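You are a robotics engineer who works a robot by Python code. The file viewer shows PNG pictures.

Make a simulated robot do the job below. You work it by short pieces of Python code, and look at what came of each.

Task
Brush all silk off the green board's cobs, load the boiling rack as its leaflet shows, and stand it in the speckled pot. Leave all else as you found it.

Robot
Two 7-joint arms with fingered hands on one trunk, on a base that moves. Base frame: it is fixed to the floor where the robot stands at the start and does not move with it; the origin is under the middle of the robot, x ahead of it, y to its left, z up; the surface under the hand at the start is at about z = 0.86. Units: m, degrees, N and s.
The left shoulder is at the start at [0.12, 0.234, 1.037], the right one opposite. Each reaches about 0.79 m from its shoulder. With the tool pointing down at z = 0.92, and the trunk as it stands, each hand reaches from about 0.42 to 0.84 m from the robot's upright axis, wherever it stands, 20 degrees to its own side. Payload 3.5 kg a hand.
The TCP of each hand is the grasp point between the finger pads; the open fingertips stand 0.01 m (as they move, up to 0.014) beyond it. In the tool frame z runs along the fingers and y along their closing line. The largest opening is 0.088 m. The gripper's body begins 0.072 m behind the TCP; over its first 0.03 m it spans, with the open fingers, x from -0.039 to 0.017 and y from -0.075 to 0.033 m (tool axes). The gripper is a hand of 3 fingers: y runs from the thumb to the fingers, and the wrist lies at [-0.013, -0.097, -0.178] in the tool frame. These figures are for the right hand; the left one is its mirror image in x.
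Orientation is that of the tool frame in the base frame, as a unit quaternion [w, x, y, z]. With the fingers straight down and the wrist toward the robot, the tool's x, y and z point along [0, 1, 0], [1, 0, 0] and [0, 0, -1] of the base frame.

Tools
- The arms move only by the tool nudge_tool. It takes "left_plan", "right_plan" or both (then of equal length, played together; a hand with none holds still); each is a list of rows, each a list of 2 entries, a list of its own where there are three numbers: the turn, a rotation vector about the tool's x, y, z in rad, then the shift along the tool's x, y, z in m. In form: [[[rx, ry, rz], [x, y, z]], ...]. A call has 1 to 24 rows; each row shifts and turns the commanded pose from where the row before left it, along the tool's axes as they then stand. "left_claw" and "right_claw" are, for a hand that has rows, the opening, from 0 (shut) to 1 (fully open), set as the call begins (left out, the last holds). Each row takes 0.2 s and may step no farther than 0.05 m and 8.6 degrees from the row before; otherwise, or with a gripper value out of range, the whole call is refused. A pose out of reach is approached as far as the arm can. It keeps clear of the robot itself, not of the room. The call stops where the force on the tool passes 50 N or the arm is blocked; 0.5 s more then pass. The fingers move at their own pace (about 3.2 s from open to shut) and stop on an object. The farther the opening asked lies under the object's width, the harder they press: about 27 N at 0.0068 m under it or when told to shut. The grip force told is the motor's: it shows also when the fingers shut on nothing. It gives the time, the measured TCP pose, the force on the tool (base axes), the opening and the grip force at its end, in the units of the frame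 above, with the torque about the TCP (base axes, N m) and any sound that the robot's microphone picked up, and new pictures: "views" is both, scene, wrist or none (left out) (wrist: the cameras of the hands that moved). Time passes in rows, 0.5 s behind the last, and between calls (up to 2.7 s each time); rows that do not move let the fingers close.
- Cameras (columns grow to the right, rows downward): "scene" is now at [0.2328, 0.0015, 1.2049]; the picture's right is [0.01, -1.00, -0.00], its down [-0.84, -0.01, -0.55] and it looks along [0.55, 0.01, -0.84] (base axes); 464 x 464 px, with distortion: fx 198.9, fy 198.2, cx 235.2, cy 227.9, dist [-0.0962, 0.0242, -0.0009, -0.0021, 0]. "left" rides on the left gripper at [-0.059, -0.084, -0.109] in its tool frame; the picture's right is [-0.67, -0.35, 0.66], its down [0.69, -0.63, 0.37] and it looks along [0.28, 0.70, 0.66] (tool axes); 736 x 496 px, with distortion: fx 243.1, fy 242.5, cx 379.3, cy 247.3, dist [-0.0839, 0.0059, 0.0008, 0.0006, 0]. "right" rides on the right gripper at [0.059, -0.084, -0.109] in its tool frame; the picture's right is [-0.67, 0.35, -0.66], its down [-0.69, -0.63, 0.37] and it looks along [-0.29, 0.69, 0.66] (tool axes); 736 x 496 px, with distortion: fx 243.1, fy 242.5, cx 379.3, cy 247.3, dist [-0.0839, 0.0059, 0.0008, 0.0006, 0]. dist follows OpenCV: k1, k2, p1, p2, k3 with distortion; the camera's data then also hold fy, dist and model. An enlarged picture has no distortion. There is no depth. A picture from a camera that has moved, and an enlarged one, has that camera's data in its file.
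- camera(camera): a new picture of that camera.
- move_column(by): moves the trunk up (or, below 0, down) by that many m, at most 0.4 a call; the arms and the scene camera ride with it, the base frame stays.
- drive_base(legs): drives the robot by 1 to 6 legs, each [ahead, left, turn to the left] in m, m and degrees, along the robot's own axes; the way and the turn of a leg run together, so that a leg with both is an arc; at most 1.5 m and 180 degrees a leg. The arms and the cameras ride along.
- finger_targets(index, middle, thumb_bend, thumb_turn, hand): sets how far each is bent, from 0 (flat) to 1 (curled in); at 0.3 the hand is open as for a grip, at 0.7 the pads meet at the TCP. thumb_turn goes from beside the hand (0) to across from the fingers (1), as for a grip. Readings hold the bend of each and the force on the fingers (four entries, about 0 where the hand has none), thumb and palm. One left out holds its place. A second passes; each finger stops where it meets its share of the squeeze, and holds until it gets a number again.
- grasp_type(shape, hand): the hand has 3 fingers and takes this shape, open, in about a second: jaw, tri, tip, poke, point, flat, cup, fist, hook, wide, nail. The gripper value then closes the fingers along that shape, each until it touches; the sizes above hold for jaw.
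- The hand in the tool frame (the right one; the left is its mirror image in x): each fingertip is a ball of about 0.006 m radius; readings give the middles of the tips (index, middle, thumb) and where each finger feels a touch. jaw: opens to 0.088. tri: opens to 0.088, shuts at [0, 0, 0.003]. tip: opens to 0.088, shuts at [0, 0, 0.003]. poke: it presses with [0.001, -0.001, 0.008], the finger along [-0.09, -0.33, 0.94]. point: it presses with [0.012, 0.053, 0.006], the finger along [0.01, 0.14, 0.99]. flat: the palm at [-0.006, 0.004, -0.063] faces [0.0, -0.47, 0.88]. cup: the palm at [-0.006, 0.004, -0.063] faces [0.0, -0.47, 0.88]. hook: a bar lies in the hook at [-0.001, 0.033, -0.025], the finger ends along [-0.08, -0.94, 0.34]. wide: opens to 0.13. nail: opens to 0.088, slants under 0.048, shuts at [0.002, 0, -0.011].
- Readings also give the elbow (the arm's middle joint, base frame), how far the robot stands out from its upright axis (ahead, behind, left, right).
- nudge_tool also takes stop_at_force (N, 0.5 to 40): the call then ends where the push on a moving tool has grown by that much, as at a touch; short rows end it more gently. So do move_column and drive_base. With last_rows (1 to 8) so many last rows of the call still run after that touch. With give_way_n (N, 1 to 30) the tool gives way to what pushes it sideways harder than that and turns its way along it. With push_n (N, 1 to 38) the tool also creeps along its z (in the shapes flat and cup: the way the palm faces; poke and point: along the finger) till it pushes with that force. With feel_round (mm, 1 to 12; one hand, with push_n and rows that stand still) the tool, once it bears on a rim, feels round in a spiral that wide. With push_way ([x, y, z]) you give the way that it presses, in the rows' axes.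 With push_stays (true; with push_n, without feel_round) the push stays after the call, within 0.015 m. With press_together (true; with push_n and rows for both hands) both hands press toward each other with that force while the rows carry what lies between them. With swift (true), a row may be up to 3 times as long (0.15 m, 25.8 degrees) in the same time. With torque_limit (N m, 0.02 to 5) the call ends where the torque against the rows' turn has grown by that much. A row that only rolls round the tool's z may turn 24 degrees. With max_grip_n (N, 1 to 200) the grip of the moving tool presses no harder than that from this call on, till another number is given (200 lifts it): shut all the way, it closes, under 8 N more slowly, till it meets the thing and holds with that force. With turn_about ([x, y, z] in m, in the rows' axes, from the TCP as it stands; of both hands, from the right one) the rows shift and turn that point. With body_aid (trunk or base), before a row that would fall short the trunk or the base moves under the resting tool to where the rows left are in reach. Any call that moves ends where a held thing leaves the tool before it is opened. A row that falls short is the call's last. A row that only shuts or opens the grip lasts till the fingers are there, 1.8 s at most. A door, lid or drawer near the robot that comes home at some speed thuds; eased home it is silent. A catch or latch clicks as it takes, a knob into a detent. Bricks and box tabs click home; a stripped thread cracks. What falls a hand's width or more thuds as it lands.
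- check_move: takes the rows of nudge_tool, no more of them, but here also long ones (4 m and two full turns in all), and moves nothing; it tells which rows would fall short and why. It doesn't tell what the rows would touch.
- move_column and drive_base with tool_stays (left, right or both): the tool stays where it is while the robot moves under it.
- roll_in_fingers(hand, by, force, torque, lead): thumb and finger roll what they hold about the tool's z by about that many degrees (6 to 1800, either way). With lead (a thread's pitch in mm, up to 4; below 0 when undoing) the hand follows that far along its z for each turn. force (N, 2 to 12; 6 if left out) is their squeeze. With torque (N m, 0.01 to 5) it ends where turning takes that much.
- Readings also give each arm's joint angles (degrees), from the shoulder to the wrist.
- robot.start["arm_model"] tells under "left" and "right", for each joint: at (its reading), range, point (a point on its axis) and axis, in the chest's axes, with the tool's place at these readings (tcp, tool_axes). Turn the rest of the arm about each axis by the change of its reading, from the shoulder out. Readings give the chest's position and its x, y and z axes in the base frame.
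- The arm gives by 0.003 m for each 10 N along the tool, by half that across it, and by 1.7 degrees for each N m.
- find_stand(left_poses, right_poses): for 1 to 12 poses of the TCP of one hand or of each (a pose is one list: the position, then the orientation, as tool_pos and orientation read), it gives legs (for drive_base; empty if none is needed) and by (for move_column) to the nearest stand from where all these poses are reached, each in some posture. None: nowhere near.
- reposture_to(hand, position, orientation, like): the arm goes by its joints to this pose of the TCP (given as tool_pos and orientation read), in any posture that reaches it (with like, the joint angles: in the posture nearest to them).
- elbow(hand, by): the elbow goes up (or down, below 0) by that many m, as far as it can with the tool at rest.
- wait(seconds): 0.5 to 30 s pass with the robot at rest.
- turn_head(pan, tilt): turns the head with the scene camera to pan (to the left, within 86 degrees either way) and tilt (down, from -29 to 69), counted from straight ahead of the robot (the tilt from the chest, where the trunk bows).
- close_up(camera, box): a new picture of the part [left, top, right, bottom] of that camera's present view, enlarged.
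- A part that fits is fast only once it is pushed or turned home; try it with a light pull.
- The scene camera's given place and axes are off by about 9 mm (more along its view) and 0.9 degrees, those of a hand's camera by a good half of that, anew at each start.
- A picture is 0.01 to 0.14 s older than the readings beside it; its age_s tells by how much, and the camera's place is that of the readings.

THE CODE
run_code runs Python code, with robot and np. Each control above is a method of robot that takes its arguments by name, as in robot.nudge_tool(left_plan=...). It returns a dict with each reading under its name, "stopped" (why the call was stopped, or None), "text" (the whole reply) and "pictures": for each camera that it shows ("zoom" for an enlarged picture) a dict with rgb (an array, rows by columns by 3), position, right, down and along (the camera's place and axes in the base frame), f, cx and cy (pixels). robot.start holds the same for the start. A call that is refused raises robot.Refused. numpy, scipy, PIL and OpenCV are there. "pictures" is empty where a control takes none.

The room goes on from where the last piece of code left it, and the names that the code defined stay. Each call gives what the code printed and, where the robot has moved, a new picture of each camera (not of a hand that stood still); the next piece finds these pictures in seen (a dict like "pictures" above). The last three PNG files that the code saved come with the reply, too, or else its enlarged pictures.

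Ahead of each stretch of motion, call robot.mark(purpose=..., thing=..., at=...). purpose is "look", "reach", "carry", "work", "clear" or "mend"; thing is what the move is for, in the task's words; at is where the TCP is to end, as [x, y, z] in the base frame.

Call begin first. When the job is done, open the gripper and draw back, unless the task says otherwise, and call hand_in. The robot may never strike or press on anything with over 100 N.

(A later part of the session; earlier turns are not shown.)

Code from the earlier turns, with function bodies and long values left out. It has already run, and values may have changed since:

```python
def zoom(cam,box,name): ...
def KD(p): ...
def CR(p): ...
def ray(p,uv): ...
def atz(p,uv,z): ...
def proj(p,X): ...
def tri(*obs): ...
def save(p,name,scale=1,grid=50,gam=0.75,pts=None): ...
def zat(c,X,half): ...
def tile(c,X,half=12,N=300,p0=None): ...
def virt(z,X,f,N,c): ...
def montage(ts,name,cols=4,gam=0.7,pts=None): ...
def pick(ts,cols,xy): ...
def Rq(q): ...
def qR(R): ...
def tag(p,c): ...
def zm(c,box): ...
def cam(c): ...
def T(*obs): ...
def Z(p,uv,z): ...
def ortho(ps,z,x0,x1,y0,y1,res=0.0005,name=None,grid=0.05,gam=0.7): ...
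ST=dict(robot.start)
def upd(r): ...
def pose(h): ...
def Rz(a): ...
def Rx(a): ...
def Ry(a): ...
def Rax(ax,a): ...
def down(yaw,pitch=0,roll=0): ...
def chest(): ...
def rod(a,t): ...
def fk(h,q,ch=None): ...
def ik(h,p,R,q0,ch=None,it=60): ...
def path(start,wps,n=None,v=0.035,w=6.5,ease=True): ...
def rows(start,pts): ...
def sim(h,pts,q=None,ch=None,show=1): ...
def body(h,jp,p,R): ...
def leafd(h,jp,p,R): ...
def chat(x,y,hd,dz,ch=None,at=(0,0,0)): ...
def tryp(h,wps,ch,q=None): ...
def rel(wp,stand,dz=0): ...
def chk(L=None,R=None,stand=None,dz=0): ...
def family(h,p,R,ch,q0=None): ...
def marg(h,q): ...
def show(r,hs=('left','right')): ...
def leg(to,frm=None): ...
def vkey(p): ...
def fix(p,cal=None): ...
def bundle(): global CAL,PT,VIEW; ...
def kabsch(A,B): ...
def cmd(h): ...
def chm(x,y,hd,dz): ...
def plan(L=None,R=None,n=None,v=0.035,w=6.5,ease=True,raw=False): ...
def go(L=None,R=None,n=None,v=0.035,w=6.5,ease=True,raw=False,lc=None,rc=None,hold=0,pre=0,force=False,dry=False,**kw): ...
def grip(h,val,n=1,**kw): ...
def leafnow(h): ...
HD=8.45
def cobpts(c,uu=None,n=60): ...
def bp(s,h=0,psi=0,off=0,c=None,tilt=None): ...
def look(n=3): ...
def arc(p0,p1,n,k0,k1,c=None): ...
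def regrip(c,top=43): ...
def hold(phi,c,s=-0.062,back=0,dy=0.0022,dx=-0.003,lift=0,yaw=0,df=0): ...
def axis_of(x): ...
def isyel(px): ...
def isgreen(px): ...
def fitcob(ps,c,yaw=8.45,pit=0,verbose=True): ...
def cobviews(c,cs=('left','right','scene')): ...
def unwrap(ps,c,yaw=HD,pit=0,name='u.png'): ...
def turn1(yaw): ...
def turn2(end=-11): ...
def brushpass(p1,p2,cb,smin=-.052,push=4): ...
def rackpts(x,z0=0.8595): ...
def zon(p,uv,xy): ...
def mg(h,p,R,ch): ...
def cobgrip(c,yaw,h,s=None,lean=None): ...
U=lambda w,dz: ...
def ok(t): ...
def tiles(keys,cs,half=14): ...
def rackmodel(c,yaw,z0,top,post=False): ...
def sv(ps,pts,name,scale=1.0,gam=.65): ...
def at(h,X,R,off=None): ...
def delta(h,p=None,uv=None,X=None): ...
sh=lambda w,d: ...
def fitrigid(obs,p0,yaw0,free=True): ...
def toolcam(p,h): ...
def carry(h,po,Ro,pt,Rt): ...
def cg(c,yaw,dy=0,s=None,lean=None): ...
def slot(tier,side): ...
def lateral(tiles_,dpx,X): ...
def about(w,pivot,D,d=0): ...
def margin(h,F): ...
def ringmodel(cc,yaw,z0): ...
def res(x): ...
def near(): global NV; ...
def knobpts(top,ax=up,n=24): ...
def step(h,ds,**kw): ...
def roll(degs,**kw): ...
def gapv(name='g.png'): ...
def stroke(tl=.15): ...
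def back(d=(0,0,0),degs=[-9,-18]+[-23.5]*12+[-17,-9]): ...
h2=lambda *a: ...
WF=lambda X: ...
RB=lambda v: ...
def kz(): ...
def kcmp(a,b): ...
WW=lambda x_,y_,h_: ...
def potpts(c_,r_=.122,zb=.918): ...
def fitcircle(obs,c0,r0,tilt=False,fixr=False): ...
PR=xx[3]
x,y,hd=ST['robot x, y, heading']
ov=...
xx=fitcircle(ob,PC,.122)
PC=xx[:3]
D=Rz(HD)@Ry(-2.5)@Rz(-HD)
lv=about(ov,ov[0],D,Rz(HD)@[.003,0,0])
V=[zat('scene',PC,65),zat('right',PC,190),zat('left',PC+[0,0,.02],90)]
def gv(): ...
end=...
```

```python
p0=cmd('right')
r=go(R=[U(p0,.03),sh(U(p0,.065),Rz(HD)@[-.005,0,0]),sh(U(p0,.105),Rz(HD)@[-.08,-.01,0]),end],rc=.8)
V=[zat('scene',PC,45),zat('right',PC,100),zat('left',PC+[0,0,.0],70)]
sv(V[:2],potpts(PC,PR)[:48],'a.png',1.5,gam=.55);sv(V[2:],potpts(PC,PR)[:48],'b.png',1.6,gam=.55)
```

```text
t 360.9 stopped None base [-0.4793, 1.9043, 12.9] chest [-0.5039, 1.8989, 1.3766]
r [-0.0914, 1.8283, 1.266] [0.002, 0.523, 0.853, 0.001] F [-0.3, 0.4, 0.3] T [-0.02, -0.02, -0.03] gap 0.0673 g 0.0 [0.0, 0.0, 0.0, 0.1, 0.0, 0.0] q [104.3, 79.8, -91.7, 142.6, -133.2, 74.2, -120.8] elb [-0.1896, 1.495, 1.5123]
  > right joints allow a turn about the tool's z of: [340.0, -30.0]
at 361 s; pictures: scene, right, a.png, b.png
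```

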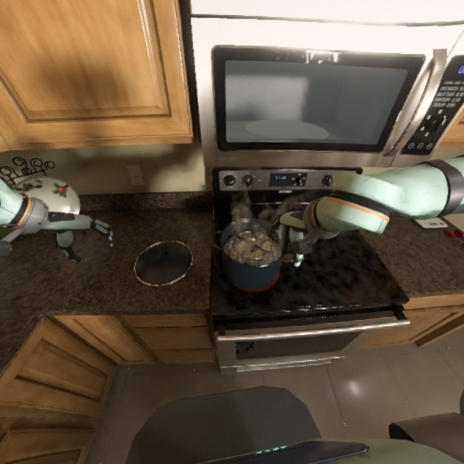

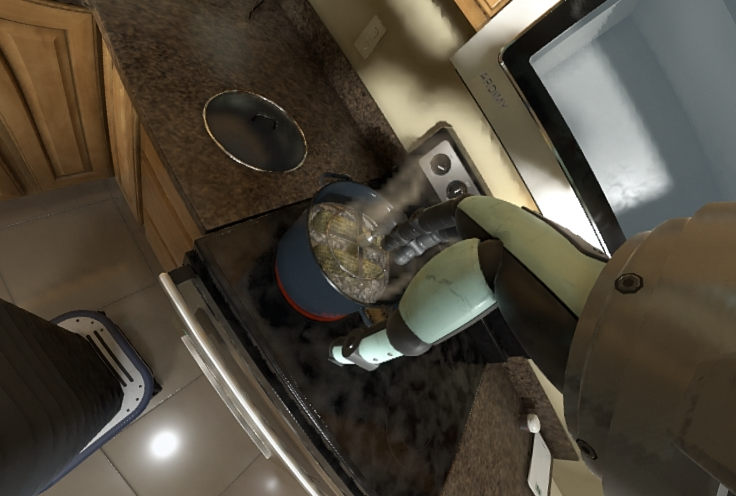

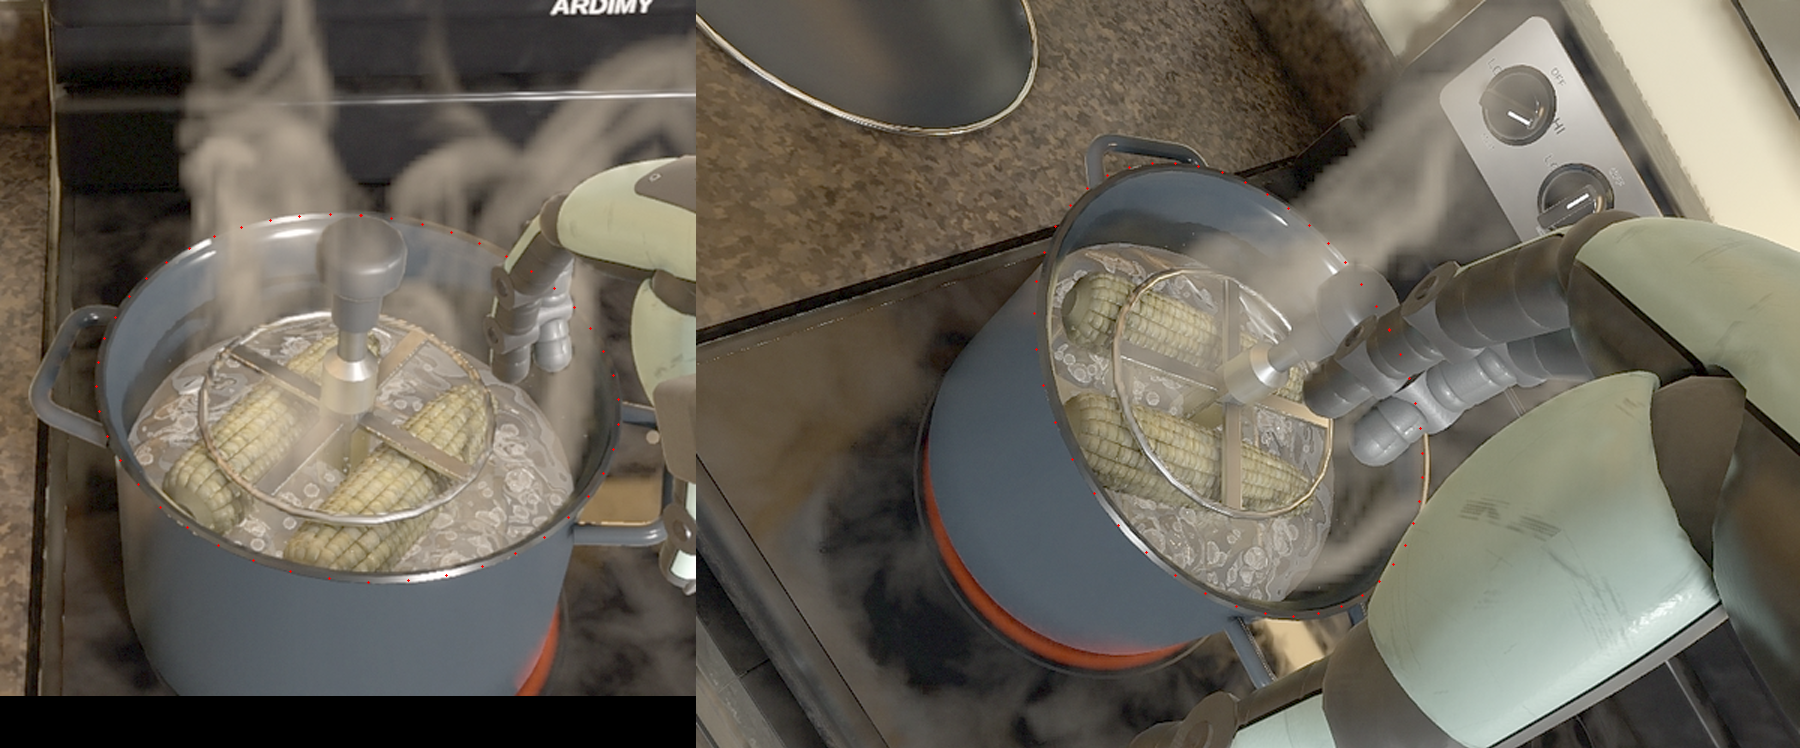

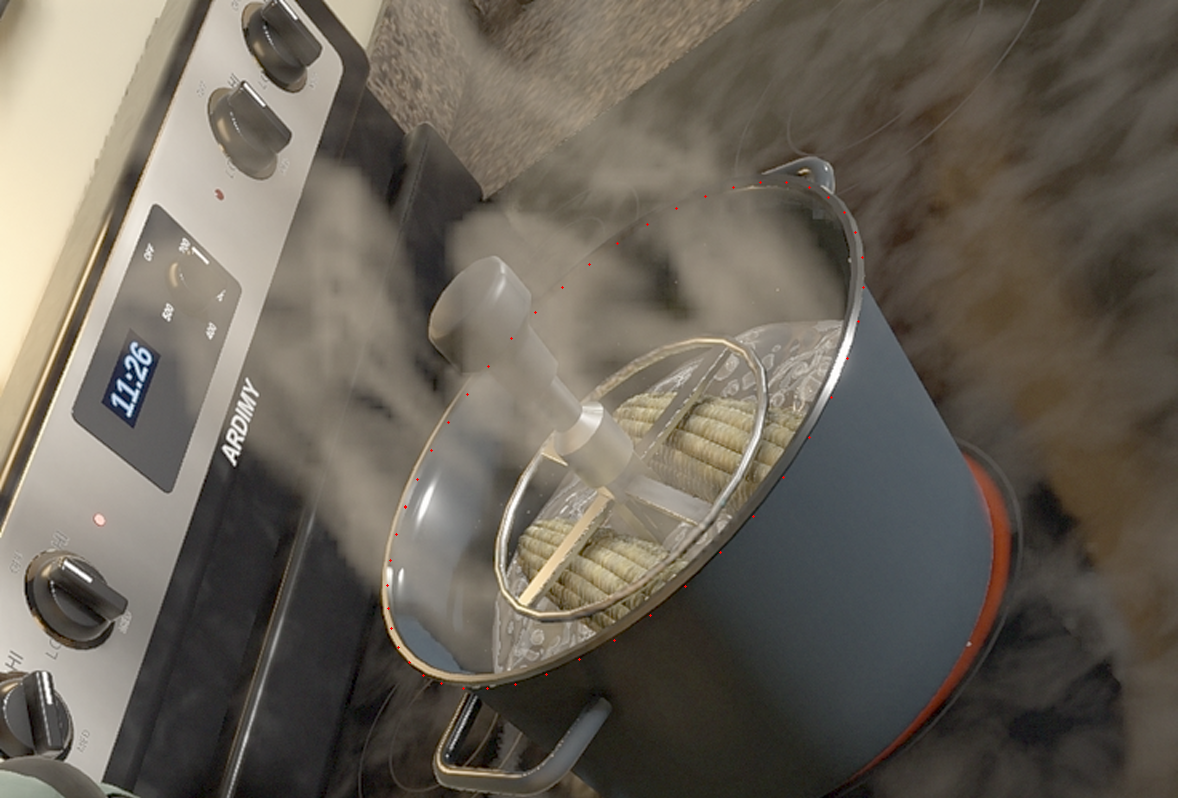

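```python
robot.mark(purpose='look',thing='speckled pot',at=[float(v) for v in pose('right')[0]])
r=show(robot.turn_head(pan=-86,tilt=12),[])
sv([cam('scene'),zm('scene',[250,130,464,290])],np.zeros((1,3))+[0,0,-50],'a.png',2)
```

```text
t 362.8 stopped None base [-0.4793, 1.9043, 12.9] chest [-0.5038, 1.899, 1.3766]
at 363 s; pictures: scene, a.png
```

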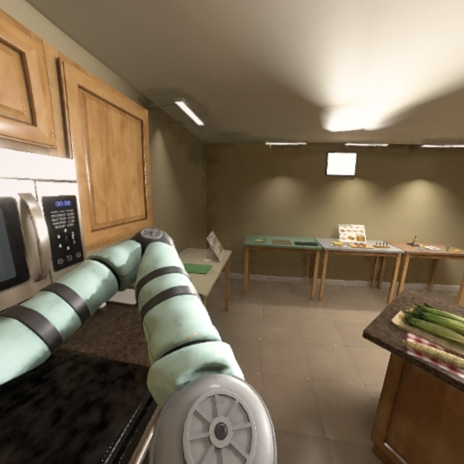

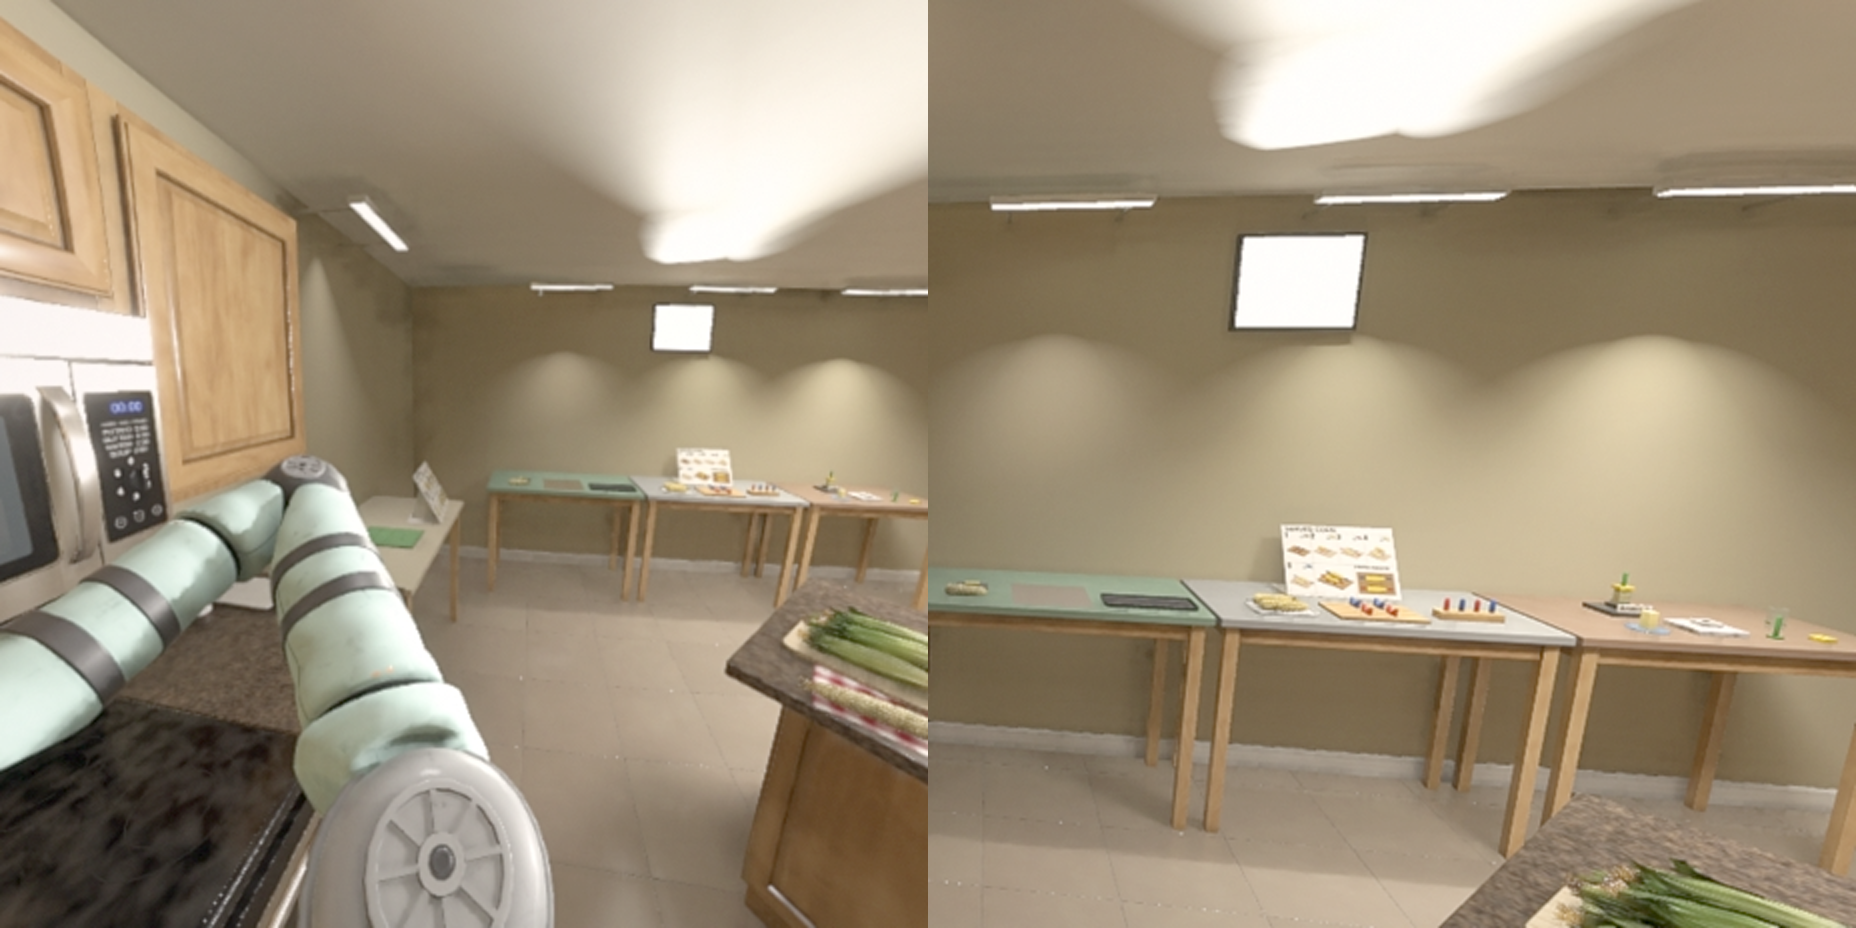

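Request:
hand_in()

```text
Handed in.
```

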